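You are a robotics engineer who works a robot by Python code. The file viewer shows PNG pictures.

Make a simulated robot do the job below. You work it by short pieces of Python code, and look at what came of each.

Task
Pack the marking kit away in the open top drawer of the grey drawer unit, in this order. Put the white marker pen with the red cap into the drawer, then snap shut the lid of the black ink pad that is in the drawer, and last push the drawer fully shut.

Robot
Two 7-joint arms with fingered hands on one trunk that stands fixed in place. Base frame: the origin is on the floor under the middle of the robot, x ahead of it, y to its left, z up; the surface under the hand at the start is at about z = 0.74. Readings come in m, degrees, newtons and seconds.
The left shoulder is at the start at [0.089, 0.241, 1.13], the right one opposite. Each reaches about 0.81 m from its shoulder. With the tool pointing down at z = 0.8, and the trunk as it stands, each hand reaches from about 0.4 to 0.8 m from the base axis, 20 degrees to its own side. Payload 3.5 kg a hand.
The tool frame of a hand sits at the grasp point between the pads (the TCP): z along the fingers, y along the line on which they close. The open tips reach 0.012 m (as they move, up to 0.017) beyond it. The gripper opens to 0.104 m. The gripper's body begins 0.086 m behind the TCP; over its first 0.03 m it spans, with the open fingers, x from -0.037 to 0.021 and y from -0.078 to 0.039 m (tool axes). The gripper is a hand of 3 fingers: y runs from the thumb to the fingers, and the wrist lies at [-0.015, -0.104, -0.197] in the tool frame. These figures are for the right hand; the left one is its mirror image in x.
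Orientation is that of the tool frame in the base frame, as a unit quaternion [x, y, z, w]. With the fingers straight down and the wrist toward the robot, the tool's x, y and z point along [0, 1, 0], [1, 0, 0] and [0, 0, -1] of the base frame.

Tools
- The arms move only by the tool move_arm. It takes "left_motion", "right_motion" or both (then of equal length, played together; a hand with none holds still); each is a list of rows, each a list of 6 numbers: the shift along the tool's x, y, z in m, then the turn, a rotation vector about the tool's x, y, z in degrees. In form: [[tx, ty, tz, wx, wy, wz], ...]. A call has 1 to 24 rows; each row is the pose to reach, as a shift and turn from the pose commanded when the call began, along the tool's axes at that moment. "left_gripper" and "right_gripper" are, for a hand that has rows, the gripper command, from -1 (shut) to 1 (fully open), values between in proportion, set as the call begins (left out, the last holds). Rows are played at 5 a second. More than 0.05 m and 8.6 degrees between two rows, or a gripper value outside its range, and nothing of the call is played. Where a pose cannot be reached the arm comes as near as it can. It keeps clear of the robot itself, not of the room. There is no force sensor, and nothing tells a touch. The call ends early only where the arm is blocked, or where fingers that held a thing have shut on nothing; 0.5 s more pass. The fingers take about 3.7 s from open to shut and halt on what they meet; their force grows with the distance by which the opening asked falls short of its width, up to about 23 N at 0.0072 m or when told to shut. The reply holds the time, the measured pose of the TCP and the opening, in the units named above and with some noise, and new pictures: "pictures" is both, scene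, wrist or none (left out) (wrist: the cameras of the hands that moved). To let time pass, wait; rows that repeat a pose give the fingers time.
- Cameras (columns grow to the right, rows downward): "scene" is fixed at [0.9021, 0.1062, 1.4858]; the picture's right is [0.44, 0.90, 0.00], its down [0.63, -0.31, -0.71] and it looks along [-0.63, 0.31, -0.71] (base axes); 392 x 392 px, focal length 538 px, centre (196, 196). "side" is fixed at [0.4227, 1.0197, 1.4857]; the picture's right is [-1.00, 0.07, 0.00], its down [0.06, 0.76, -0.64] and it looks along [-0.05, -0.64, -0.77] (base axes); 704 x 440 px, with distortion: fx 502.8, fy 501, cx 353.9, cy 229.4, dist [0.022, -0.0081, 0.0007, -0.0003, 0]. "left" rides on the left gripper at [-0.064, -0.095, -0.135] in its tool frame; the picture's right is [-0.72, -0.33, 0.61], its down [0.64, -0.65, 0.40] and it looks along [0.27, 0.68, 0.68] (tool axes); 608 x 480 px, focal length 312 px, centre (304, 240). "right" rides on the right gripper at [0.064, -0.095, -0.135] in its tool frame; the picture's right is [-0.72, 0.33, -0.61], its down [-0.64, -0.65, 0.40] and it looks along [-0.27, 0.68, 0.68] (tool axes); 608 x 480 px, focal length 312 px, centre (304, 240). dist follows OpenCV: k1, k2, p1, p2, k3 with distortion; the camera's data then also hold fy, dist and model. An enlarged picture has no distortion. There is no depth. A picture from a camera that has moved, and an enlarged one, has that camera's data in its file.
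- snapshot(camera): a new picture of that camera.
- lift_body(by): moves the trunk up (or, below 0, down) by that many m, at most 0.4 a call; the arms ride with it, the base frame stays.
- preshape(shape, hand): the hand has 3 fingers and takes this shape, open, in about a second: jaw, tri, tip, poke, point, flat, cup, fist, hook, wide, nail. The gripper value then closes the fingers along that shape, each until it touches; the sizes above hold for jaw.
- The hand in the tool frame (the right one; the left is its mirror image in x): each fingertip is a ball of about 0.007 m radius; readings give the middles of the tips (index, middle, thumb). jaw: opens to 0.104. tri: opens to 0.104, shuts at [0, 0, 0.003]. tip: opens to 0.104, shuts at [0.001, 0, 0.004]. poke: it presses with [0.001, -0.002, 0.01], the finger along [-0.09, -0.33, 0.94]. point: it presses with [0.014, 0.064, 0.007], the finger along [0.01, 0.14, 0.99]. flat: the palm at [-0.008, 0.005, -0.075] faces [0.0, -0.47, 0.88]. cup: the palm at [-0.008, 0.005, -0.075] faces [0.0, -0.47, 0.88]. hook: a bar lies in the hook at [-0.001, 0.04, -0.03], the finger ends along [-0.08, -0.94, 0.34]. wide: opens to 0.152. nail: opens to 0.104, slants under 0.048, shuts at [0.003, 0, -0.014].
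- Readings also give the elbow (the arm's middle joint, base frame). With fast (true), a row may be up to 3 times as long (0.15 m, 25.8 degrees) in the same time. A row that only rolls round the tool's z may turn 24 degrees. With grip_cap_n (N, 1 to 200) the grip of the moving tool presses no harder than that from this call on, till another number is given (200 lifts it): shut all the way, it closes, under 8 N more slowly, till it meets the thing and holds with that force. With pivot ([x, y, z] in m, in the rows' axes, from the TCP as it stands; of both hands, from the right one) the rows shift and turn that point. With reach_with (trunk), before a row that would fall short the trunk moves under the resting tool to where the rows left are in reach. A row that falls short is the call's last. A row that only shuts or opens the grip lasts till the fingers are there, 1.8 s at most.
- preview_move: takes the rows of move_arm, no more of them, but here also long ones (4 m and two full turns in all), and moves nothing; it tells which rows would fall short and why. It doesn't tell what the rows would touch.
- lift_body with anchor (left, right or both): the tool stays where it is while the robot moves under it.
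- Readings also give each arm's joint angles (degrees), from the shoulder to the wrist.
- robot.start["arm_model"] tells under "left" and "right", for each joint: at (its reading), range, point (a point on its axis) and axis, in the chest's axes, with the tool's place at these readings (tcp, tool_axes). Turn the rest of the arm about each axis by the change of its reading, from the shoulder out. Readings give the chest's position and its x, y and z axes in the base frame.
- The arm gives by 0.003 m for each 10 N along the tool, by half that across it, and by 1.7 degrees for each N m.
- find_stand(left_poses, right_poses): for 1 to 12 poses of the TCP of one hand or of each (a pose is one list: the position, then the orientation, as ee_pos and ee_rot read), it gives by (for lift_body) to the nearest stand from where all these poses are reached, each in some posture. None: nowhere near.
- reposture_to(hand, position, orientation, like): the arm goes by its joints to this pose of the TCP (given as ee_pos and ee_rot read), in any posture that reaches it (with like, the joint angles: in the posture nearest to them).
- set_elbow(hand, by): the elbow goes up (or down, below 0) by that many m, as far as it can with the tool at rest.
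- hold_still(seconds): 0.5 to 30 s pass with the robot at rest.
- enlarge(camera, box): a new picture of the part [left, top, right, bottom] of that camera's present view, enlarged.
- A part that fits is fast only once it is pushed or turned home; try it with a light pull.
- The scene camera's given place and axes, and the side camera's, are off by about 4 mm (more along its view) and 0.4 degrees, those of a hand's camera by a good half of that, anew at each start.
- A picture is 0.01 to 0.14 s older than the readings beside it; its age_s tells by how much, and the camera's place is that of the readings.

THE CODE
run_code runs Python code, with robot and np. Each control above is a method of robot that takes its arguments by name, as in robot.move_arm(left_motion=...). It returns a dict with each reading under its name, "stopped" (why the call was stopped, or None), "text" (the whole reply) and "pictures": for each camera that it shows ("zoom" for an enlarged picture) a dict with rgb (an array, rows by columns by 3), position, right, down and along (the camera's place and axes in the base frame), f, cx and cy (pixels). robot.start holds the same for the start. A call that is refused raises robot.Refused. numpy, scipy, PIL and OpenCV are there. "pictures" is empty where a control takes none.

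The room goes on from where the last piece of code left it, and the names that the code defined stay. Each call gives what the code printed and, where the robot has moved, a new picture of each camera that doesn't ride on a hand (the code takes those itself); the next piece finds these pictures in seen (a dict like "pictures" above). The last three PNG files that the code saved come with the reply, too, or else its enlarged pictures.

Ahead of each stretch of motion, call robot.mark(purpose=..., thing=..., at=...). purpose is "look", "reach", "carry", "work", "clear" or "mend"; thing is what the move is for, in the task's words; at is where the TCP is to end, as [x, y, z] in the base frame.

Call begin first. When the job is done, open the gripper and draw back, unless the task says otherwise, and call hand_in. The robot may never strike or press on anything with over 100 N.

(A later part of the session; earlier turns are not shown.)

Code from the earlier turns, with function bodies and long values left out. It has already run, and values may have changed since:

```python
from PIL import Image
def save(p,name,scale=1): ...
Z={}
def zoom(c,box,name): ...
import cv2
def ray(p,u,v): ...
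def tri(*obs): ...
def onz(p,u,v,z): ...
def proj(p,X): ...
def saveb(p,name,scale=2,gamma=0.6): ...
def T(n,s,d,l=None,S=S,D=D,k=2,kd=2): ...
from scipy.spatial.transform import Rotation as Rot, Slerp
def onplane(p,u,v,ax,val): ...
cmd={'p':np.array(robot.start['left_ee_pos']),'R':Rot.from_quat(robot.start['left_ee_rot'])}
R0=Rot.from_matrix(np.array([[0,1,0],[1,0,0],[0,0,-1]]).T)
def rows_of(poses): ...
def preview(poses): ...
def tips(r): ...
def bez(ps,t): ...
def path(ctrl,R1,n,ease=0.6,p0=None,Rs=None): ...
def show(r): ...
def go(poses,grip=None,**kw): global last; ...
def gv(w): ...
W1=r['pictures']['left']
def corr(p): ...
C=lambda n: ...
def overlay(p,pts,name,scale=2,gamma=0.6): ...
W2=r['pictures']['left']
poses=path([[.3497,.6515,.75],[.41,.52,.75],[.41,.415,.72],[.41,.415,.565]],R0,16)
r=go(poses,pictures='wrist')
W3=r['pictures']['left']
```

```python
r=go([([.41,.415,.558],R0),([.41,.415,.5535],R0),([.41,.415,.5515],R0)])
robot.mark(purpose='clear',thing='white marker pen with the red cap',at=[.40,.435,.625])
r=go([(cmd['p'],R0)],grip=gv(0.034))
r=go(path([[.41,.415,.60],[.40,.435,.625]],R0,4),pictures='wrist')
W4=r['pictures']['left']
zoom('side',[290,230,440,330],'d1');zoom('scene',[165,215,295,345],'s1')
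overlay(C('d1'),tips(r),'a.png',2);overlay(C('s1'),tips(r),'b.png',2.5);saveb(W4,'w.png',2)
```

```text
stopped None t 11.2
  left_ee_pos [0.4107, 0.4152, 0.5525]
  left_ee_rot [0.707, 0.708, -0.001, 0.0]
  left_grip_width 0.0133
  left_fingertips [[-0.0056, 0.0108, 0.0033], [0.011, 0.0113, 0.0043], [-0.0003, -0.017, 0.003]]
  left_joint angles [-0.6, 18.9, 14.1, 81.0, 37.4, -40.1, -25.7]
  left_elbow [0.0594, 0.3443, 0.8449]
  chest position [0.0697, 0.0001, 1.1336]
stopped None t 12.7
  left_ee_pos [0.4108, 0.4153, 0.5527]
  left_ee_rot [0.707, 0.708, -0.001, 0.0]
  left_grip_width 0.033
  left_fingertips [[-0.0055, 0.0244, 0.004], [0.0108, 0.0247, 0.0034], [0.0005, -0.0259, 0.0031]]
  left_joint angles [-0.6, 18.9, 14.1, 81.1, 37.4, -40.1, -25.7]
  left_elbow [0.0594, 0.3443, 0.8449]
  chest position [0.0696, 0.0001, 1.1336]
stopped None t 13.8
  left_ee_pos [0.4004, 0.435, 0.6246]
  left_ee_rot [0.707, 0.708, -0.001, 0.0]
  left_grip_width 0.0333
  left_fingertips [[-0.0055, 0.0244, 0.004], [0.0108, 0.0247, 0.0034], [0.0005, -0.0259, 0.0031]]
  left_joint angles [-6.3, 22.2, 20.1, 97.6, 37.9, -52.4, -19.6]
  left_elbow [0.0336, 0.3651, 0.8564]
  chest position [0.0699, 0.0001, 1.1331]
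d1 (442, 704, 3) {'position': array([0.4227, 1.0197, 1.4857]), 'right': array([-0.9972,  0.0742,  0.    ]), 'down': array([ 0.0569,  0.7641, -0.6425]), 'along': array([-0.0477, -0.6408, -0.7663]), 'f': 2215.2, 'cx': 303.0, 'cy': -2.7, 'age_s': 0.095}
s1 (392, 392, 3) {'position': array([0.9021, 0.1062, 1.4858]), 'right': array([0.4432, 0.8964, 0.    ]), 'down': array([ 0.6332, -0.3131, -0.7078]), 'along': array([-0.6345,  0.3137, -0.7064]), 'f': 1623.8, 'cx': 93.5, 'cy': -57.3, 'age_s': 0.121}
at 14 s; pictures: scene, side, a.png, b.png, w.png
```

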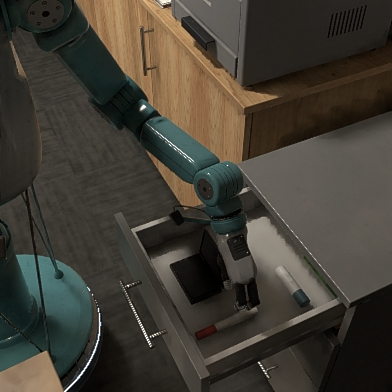

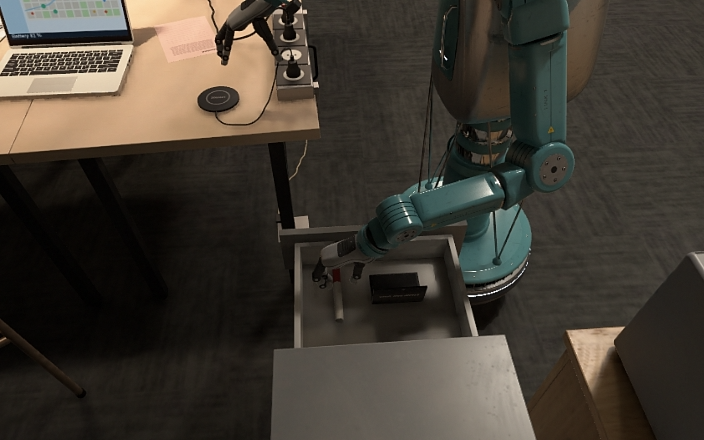

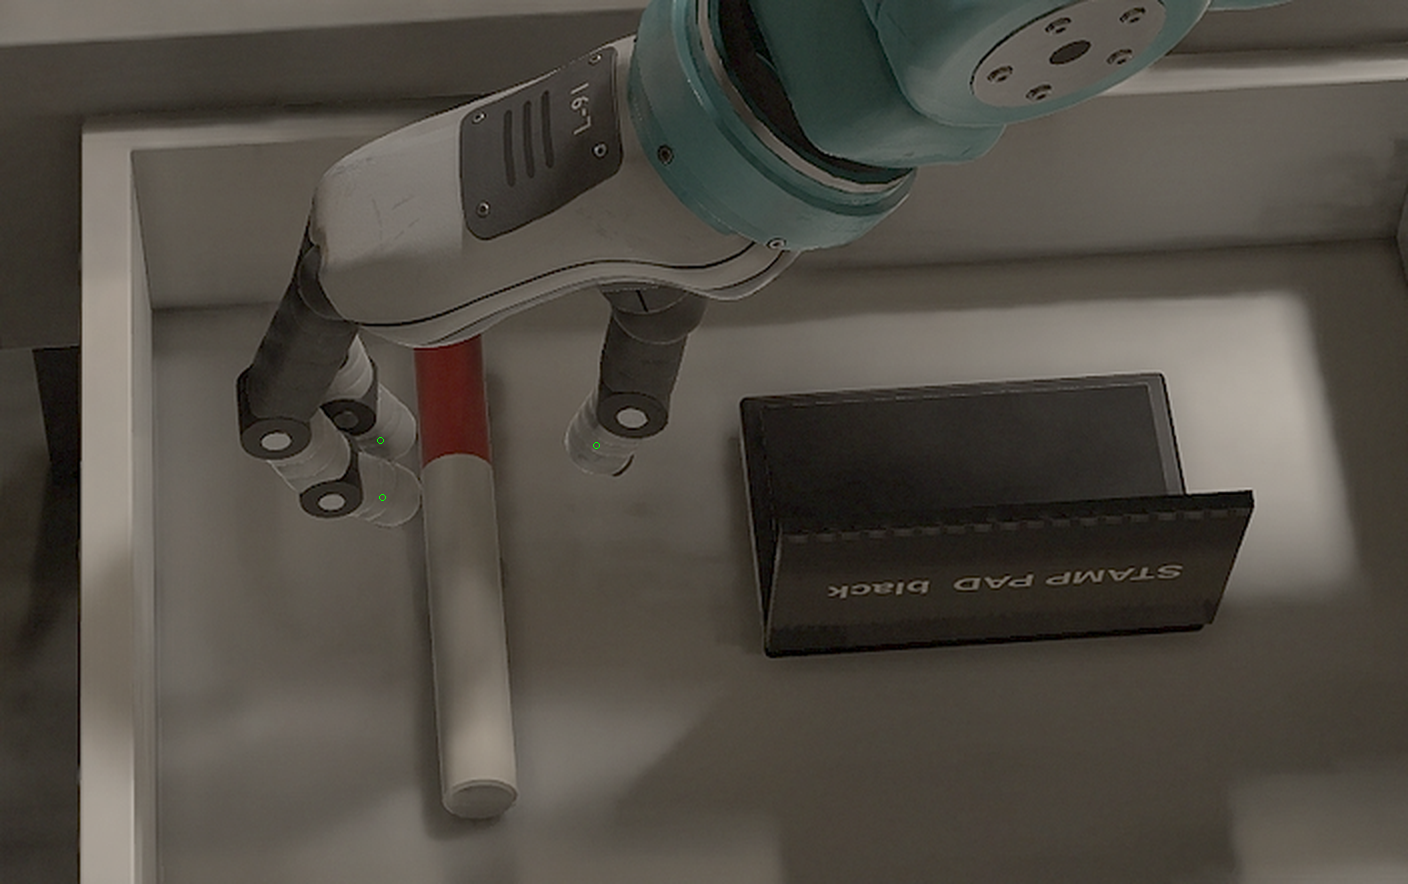

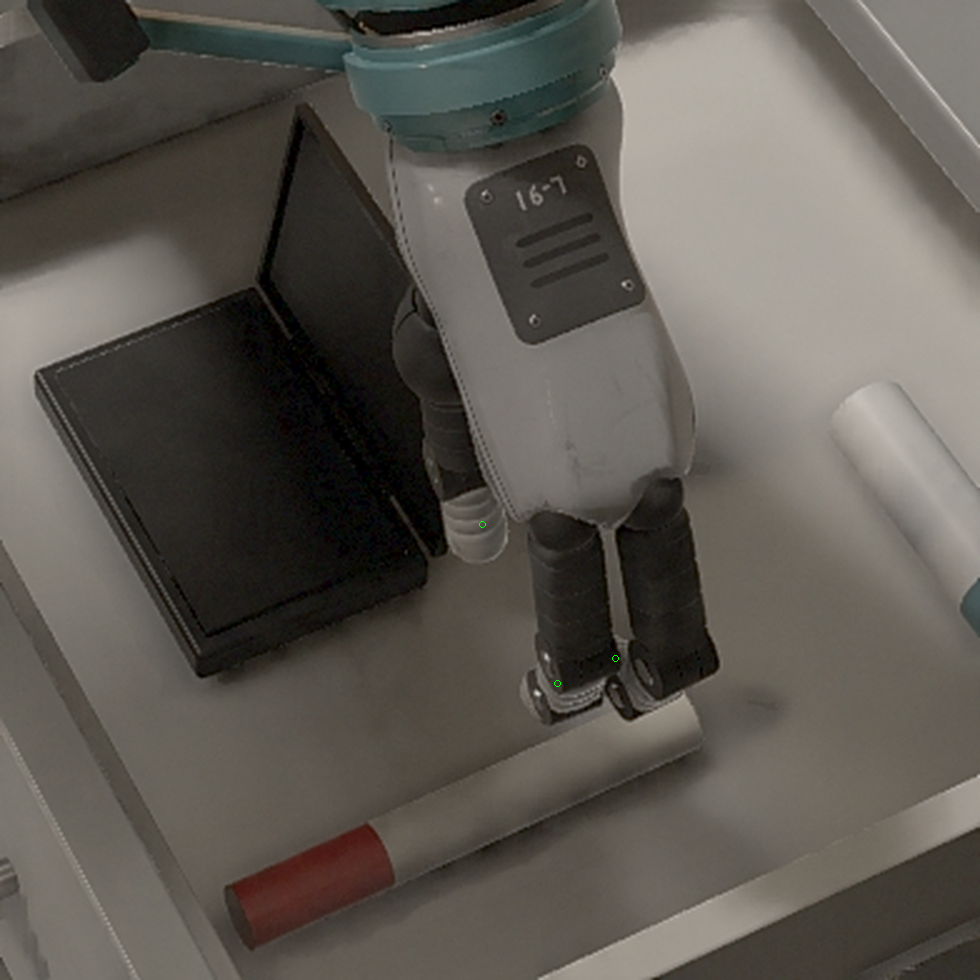

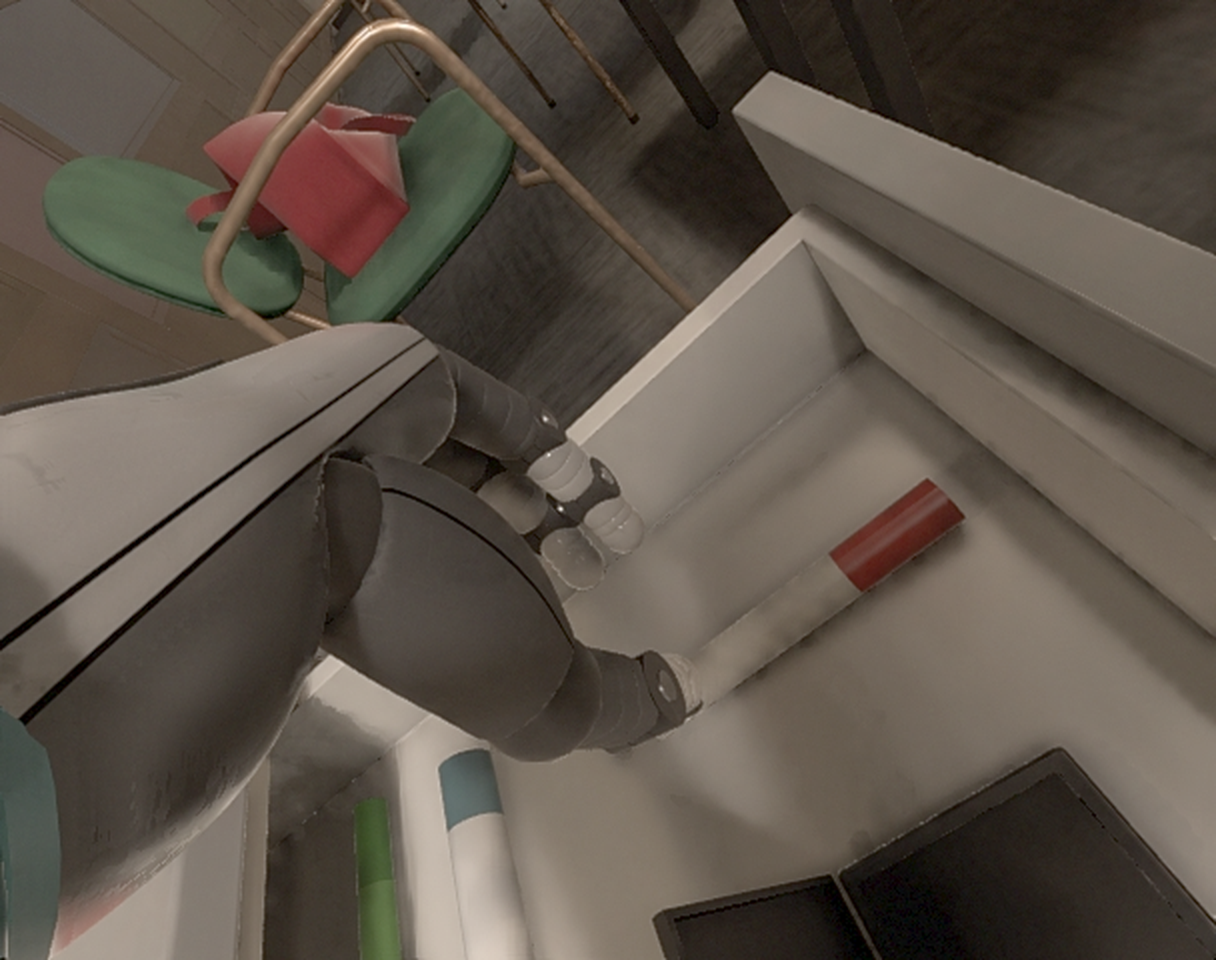

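```python
print('lid top far',tri((W4,654/2,916/2),(C('s_pad'),743/2.5,495/2.5),(C('d_pad'),517/2,400/2)))
print('base back far',tri((W4,840/2,874/2),(C('s_pad'),654/2.5,730/2.5)))
H=np.array([.445,.549]);XP=.276
def lidpose(th,rad=.060):
    t=np.radians(th);u=np.array([-np.cos(t),np.sin(t)]);n=np.array([np.sin(t),np.cos(t)])
    q=H+rad*u+.0115*n+np.array([.006,.004]);return (np.array([XP,q[0],q[1]]),R0)
poses=path([[.385,.51,.645],[.285,.535,.62],[XP,.487,.610]],R0,8)
print(np.array([p for p,_ in poses]).round(3))
robot.mark(purpose='reach',thing='lid of the black ink pad',at=[XP,.487,.610])
r=go(poses,grip=-1,grip_cap_n=200)
if not r['stopped']:
    robot.mark(purpose='work',thing='lid of the black ink pad',at=list(map(float,lidpose(0)[0])))
    r=go([lidpose(t) for t in [103,93,82,70,58,47]],pictures='wrist')
    W5=r['pictures']['left']
    zoom('side',[330,235,480,335],'d1');zoom('scene',[155,215,255,315],'s1')
    overlay(C('d1'),tips(r),'a.png',1.5,.5);overlay(C('s1'),tips(r),'b.png',2.5,.45);saveb(W5,'w.png',2,.5)
```

```text
lid top far (array([0.3343, 0.4617, 0.6203]), [0.0005, 0.0003, 0.0007])
base back far (array([0.3341, 0.4437, 0.5482]), [0.0, 0.0])
[[0.397 0.448 0.628]
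 [0.388 0.466 0.631]
 [0.371 0.486 0.633]
 [0.348 0.502 0.631]
 [0.322 0.511 0.626]
 [0.297 0.51  0.619]
 [0.281 0.499 0.613]
 [0.276 0.487 0.61 ]]
stopped None t 15.9
  left_ee_pos [0.2767, 0.4867, 0.6087]
  left_ee_rot [0.707, 0.708, -0.001, 0.0]
  left_grip_width 0.0003
  left_fingertips [[-0.0084, 0.0038, 0.0028], [0.0116, 0.0011, 0.0026], [-0.0001, -0.0015, 0.0024]]
  left_joint angles [-26.3, 22.7, 31.8, 98.1, 59.3, -43.8, -38.1]
  left_elbow [-0.0588, 0.3696, 0.8999]
  chest position [0.0698, 0.0001, 1.1331]
stopped None t 17.5
  left_ee_pos [0.2788, 0.419, 0.6044]
  left_ee_rot [0.707, 0.708, -0.001, 0.0]
  left_grip_width 0.0003
  left_fingertips [[-0.0052, 0.006, 0.0035], [0.0113, 0.0017, 0.0032], [-0.0007, -0.0048, 0.0026]]
  left_joint angles [-27.2, 14.0, 27.1, 107.6, 45.5, -43.9, -30.2]
  left_elbow [-0.0699, 0.3233, 0.8865]
  chest position [0.0698, -0.0, 1.1331]
d1 (442, 704, 3) {'position': array([0.4227, 1.0197, 1.4857]), 'right': array([-0.9972,  0.0742,  0.    ]), 'down': array([ 0.0569,  0.7641, -0.6425]), 'along': array([-0.0477, -0.6408, -0.7663]), 'f': 2215.2, 'cx': 127.0, 'cy': -24.7, 'age_s': 0.057}
s1 (392, 392, 3) {'position': array([0.9021, 0.1062, 1.4858]), 'right': array([0.4432, 0.8964, 0.    ]), 'down': array([ 0.6332, -0.3131, -0.7078]), 'along': array([-0.6345,  0.3137, -0.7064]), 'f': 2110.9, 'cx': 160.7, 'cy': -74.5, 'age_s': 0.082}
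at 18 s; pictures: scene, side, a.png, b.png, w.png
```

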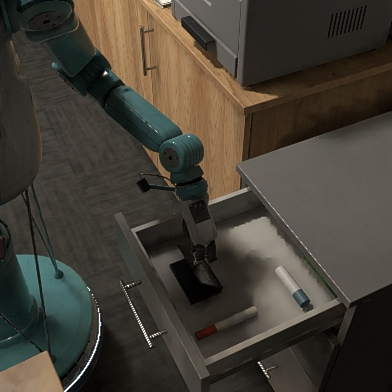

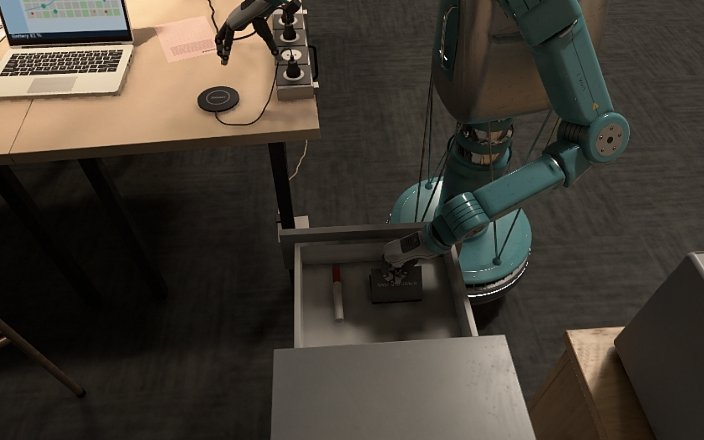

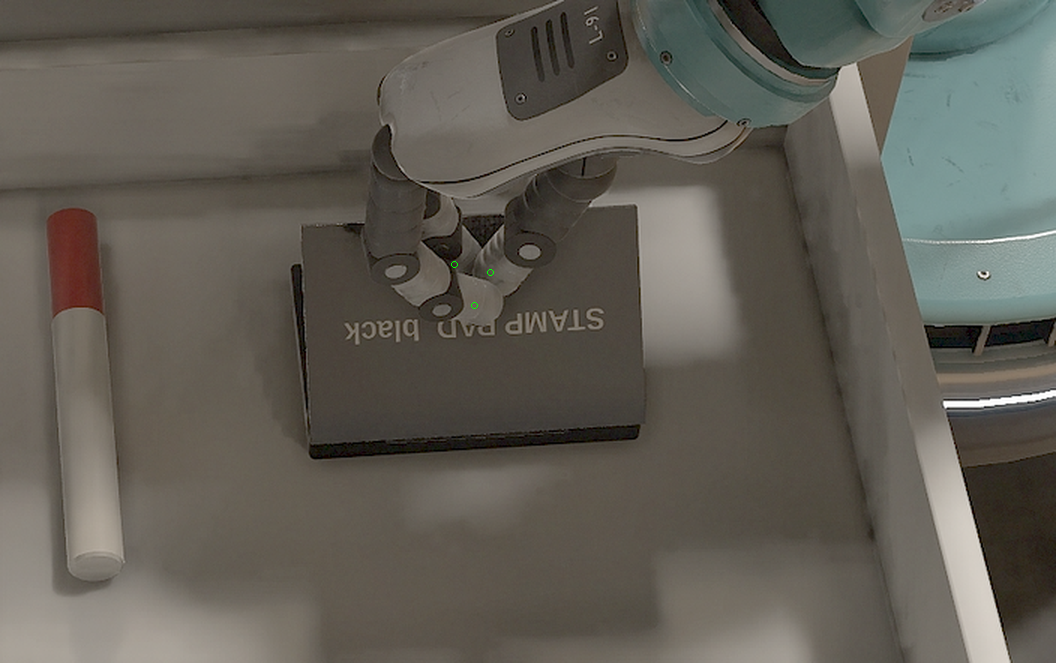

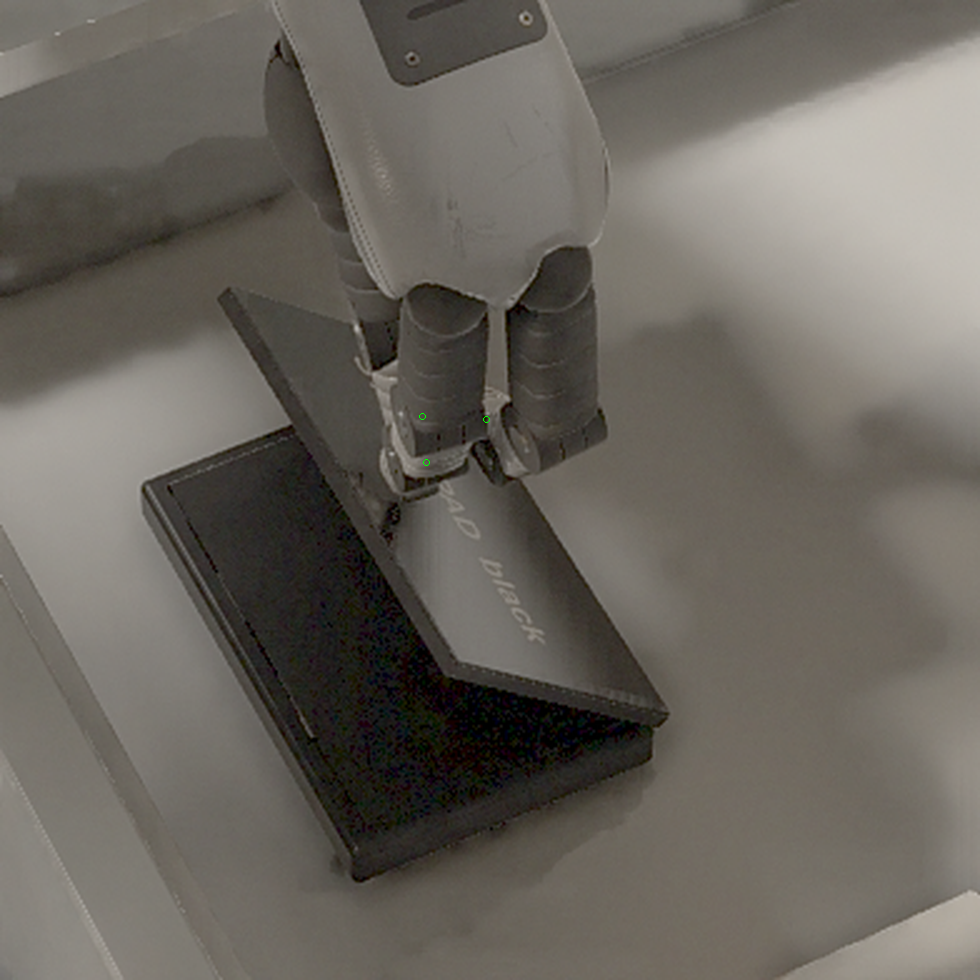

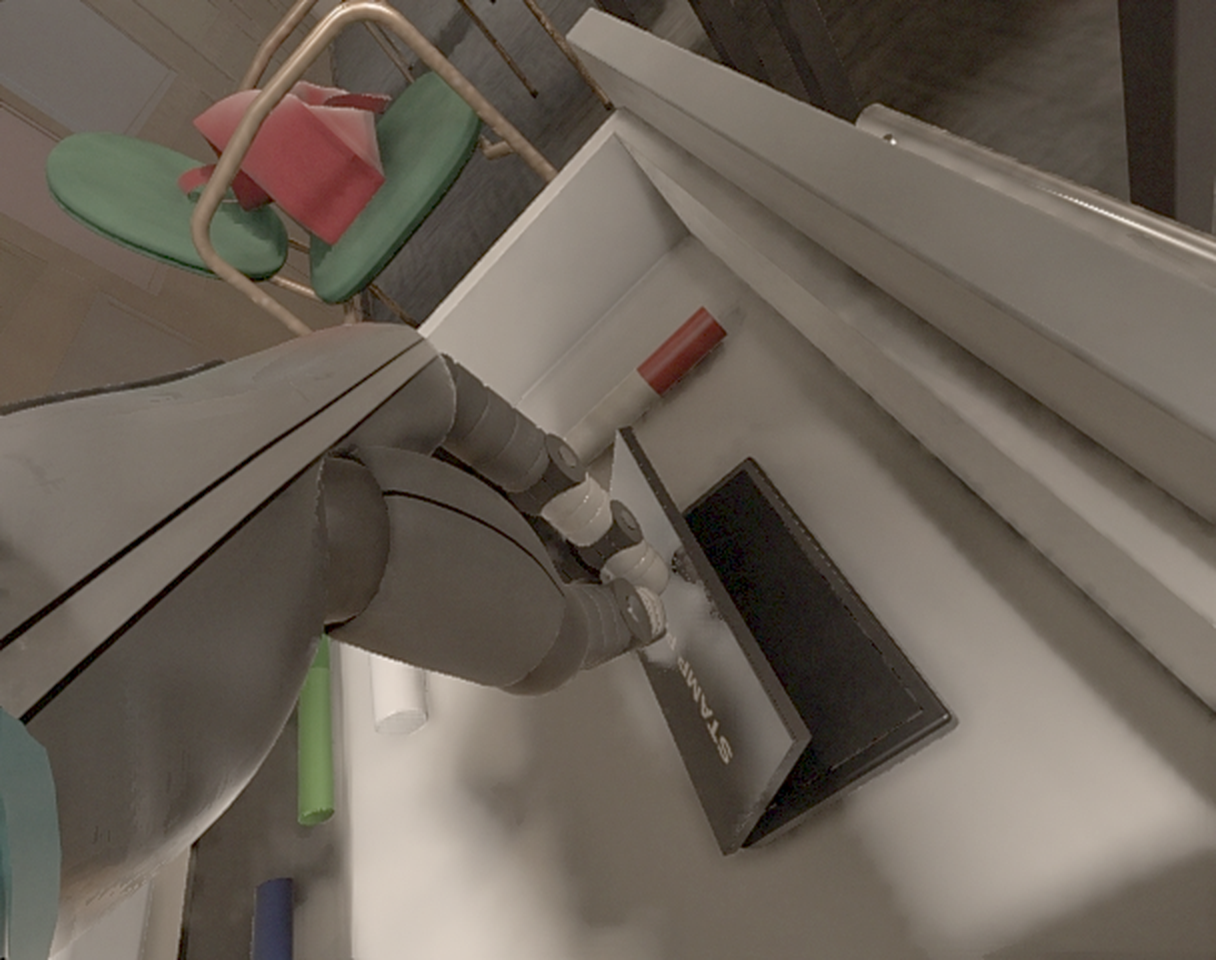

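```python
r=go([lidpose(t) for t in [37,27,17,9,3]]+[([XP,.390,.562],R0),([XP,.390,.5595],R0),([XP,.390,.558],R0)],pictures='wrist')
W6=r['pictures']['left']
zoom('left',[300,170,480,430],'w1');zoom('scene',[162,245,232,315],'s1')
saveb(Z['w1'],'a.png',2,.45);overlay(C('s1'),tips(r),'b.png',2.5,.45);saveb(W6,'w.png',2,.5)
```

```text
stopped None t 19.6
  left_ee_pos [0.2797, 0.392, 0.5641]
  left_ee_rot [0.707, 0.707, 0.006, 0.003]
  left_grip_width 0.0003
  left_fingertips [[-0.0087, 0.0018, 0.0021], [0.0101, 0.0012, 0.0038], [0.0011, 0.0001, 0.0007]]
  left_joint angles [-25.4, 12.7, 20.5, 100.8, 42.4, -35.4, -30.2]
  left_elbow [-0.0626, 0.3166, 0.8797]
  chest position [0.0694, -0.0004, 1.1332]
w1 (480, 608, 3) {'position': array([0.1839, 0.3263, 0.6991]), 'right': array([-0.3156, -0.7166, -0.6221]), 'down': array([-0.6493,  0.6411, -0.4091]), 'along': array([ 0.6919,  0.2749, -0.6676]), 'f': 576.4, 'cx': 145.2, 'cy': 129.2, 'age_s': 0.032}
s1 (392, 392, 3) {'position': array([0.9021, 0.1062, 1.4858]), 'right': array([0.4432, 0.8964, 0.    ]), 'down': array([ 0.6332, -0.3131, -0.7078]), 'along': array([-0.6345,  0.3137, -0.7064]), 'f': 3015.6, 'cx': 190.4, 'cy': -274.4, 'age_s': 0.112}
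at 20 s; pictures: scene, side, a.png, b.png, w.png
```

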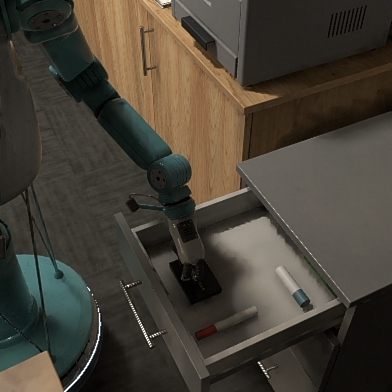

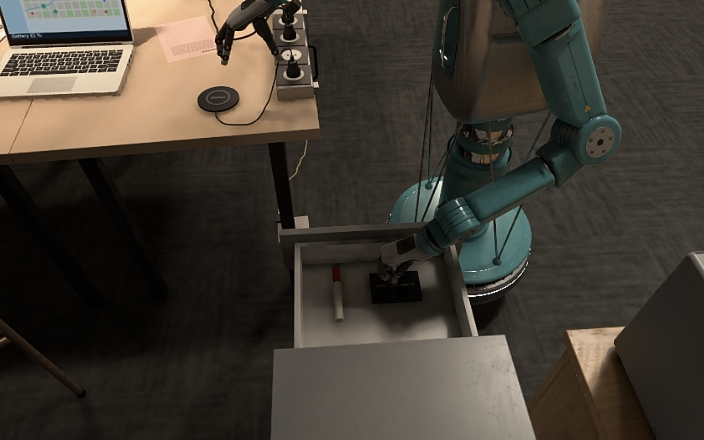

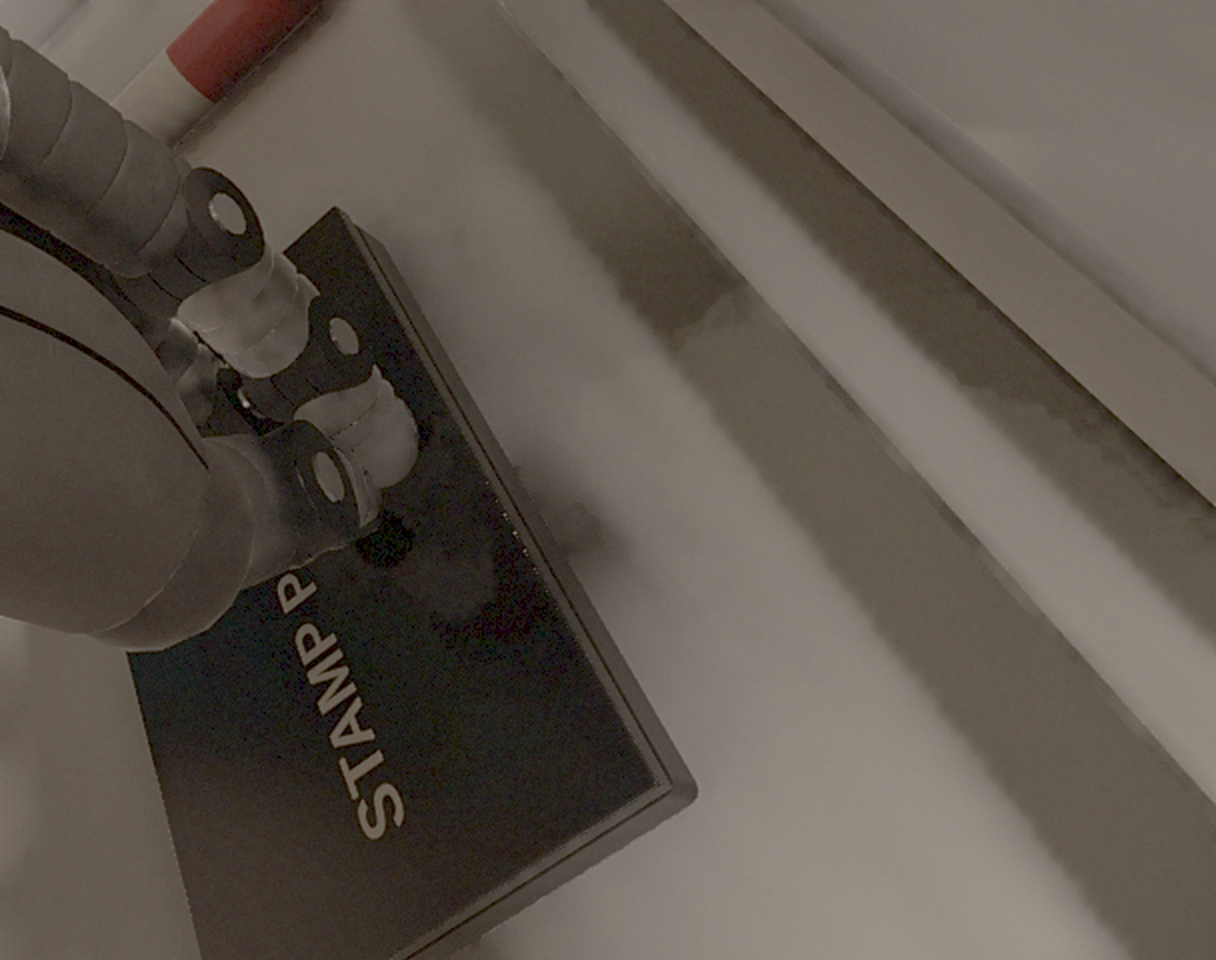

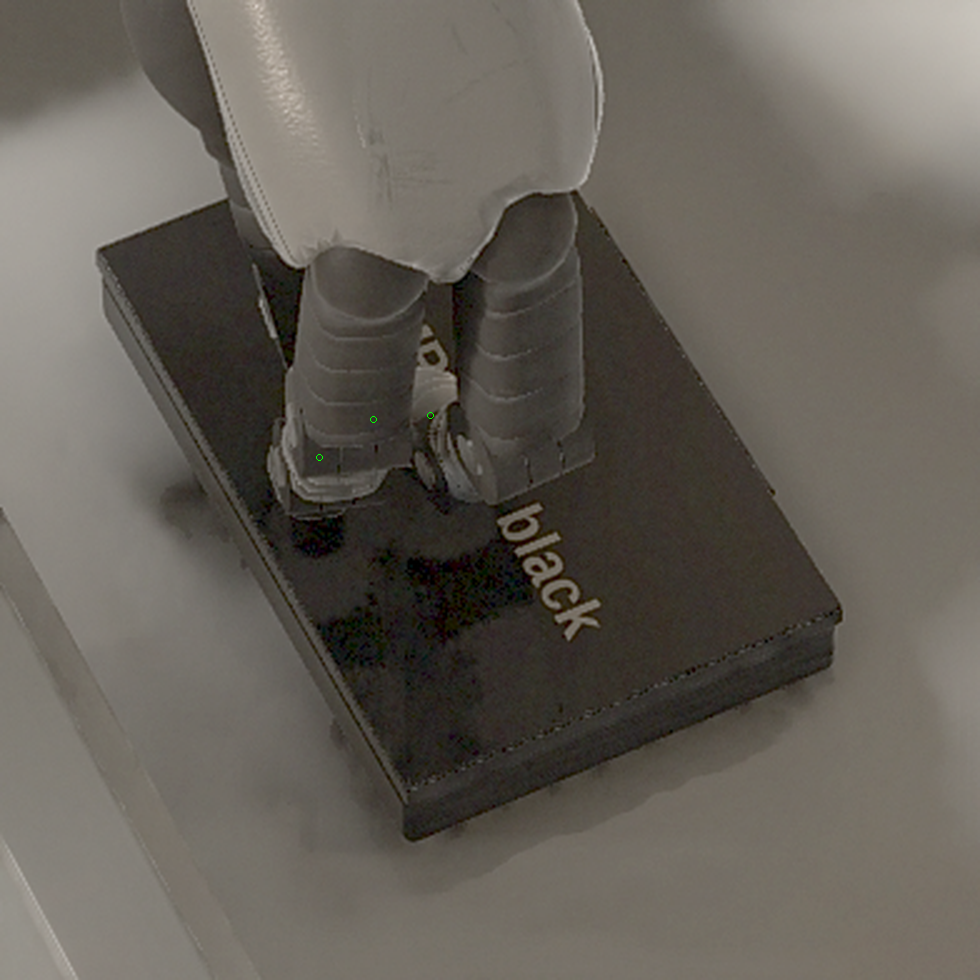

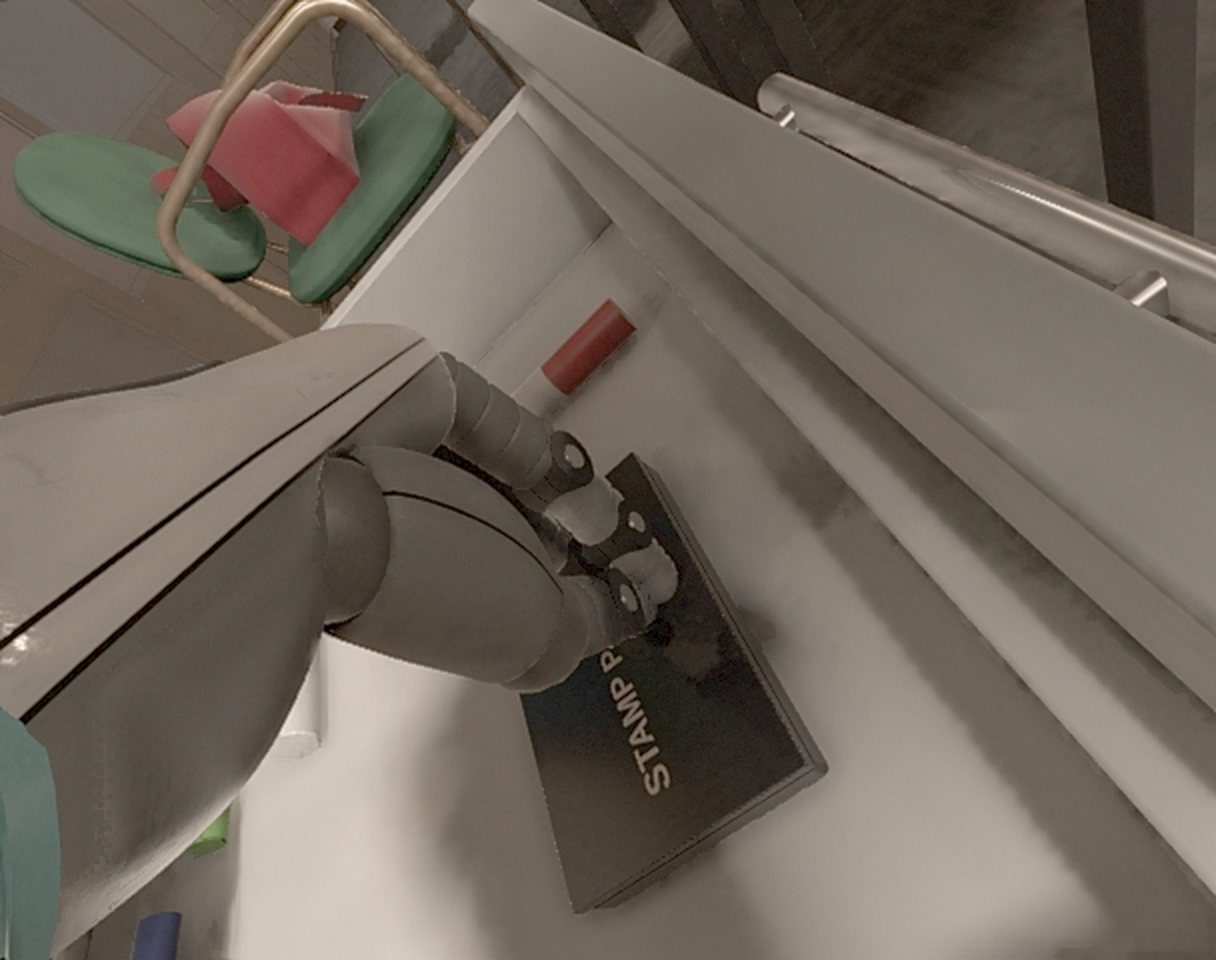

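```python
def stretch(p,name,scale=2,hi=70):
    a=np.asarray(p['rgb']).astype(float);a=cv2.GaussianBlur(a,(0,0),0.8)
    a=(np.clip(a/hi,0,1)**0.7*255).astype(np.uint8)
    im=Image.fromarray(a);im.resize((int(im.width*scale),int(im.height*scale)),Image.LANCZOS).save(name)
zoom('left',[280,355,425,465],'w2');stretch(Z['w2'],'a.png',2,50)
zoom('scene',[175,260,235,320],'s2');stretch(Z['s2'],'b.png',3,50)
```

```text
w2 (480, 608, 3) {'position': array([0.1839, 0.3263, 0.6991]), 'right': array([-0.3156, -0.7166, -0.6221]), 'down': array([-0.6493,  0.6411, -0.4091]), 'along': array([ 0.6919,  0.2749, -0.6676]), 'f': 1309.2, 'cx': 100.6, 'cy': -472.8, 'age_s': 0.032}
s2 (392, 392, 3) {'position': array([0.9021, 0.1062, 1.4858]), 'right': array([0.4432, 0.8964, 0.    ]), 'down': array([ 0.6332, -0.3131, -0.7078]), 'along': array([-0.6345,  0.3137, -0.7064]), 'f': 3518.2, 'cx': 137.2, 'cy': -418.1, 'age_s': 0.112}
at 20 s; pictures: a.png, s2.png, b.png
```

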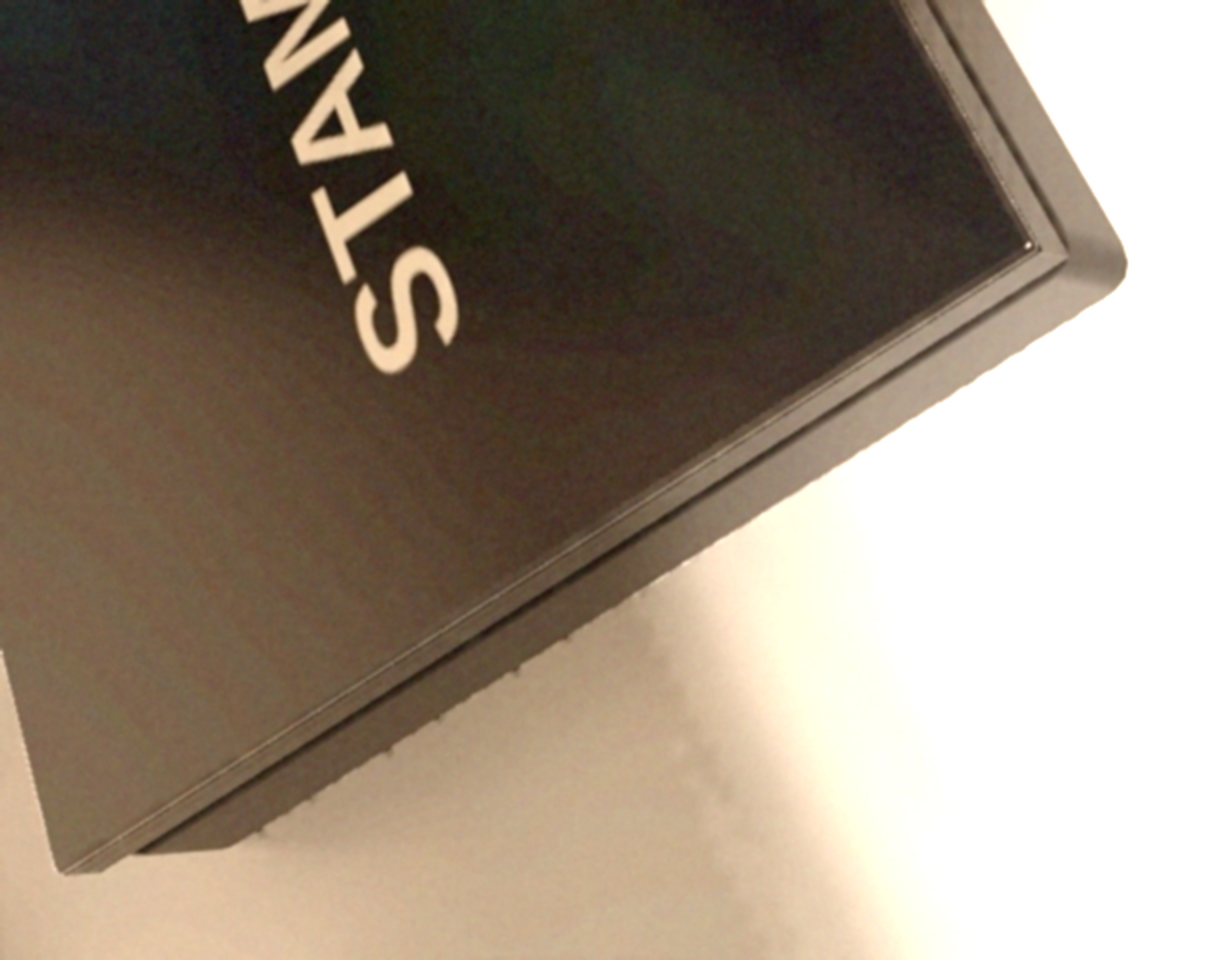

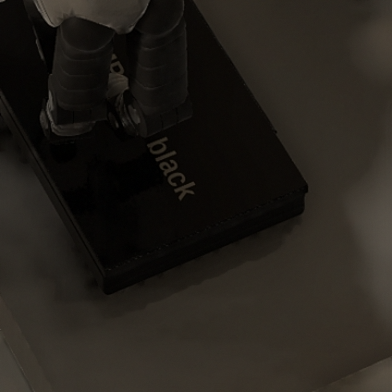

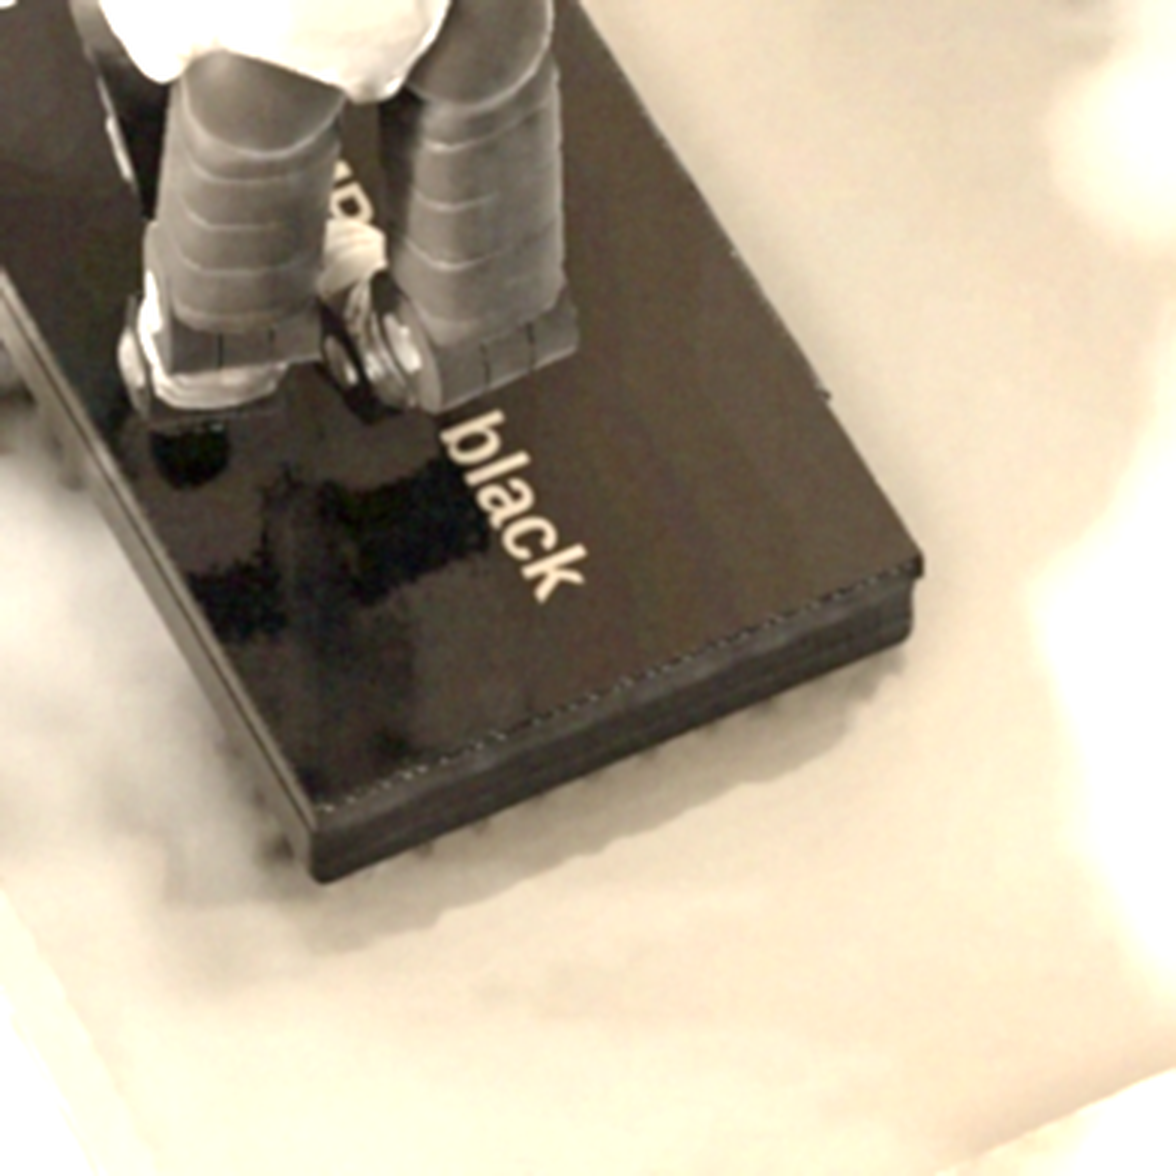

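```python
print('handle end',tri((W6,772/2,92/2),(C('s_handle'),410/2,683/2)))
RP=Rot.from_euler('x',50,degrees=True)*Rot.from_euler('z',20,degrees=True)*R0
mid=Slerp([0,1],Rot.concatenate([R0,RP]))
pv=preview([([.28,.385,.62],R0),([.30,.33,.675],mid(.4)),([.32,.275,.66],mid(.75)),([.33,.268,.605],RP),([.33,.35,.605],RP),([.33,.47,.605],RP),([.33,.60,.605],RP)])
zoom('side',[360,260,440,315],'d2')
robot.mark(purpose='clear',thing='lid of the black ink pad',at=[.28,.385,.62])
r=go(path([[XP,.39,.59],[.28,.385,.62]],R0,4))
zoom('scene',[175,260,235,320],'s3');stretch(Z['s3'],'b.png',3,50)
W7=robot.snapshot(camera='left')['pictures']['left']
c=proj(W7,[.225,.408,.548]);print(c)
zoom('left',[int(c[0]-72),int(min(c[1]-55,369)),int(c[0]+72),int(min(c[1]+55,479))],'w3');stretch(Z['w3'],'a.png',2,60);saveb(W7,'w.png',2,.5)
```

```text
handle end (array([0.4059, 0.2576, 0.5726]), [0.0003, 0.0003])
every row is in reach
left fingertips at the last pose, as now bent (base frame): [[0.336, 0.597, 0.599], [0.329, 0.609, 0.612], [0.331, 0.602, 0.605]]
d2 (442, 704, 3) {'position': array([0.4227, 1.0197, 1.4857]), 'right': array([-0.9972,  0.0742,  0.    ]), 'down': array([ 0.0569,  0.7641, -0.6425]), 'along': array([-0.0477, -0.6408, -0.7663]), 'f': 4028.3, 'cx': -17.2, 'cy': -245.9, 'age_s': 0.087}
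stopped None t 20.9
  left_ee_pos [0.2814, 0.3855, 0.6196]
  left_ee_rot [0.707, 0.707, 0.0, 0.0]
  left_grip_width 0.0003
  left_fingertips [[-0.0058, 0.0061, 0.0037], [0.0119, 0.0016, 0.003], [0.0014, -0.0007, 0.0013]]
  left_joint angles [-29.8, 13.9, 22.5, 114.6, 37.3, -44.0, -20.1]
  left_elbow [-0.0802, 0.3221, 0.893]
  chest position [0.0697, 0.0002, 1.1332]
s3 (392, 392, 3) {'position': array([0.9021, 0.1062, 1.4858]), 'right': array([0.4432, 0.8964, 0.    ]), 'down': array([ 0.6332, -0.3131, -0.7078]), 'along': array([-0.6345,  0.3137, -0.7064]), 'f': 3518.2, 'cx': 137.2, 'cy': -418.1, 'age_s': 0.077}
[390.32241483 426.79214793]
w3 (480, 608, 3) {'position': array([0.1862, 0.3217, 0.7551]), 'right': array([-0.3263, -0.7184, -0.6143]), 'down': array([-0.652 ,  0.6416, -0.404 ]), 'along': array([ 0.6844,  0.2688, -0.6777]), 'f': 1318.3, 'cx': -59.1, 'cy': -533.3, 'age_s': 0.03}
at 21 s; pictures: scene, side, w3.png, a.png, w.png
```

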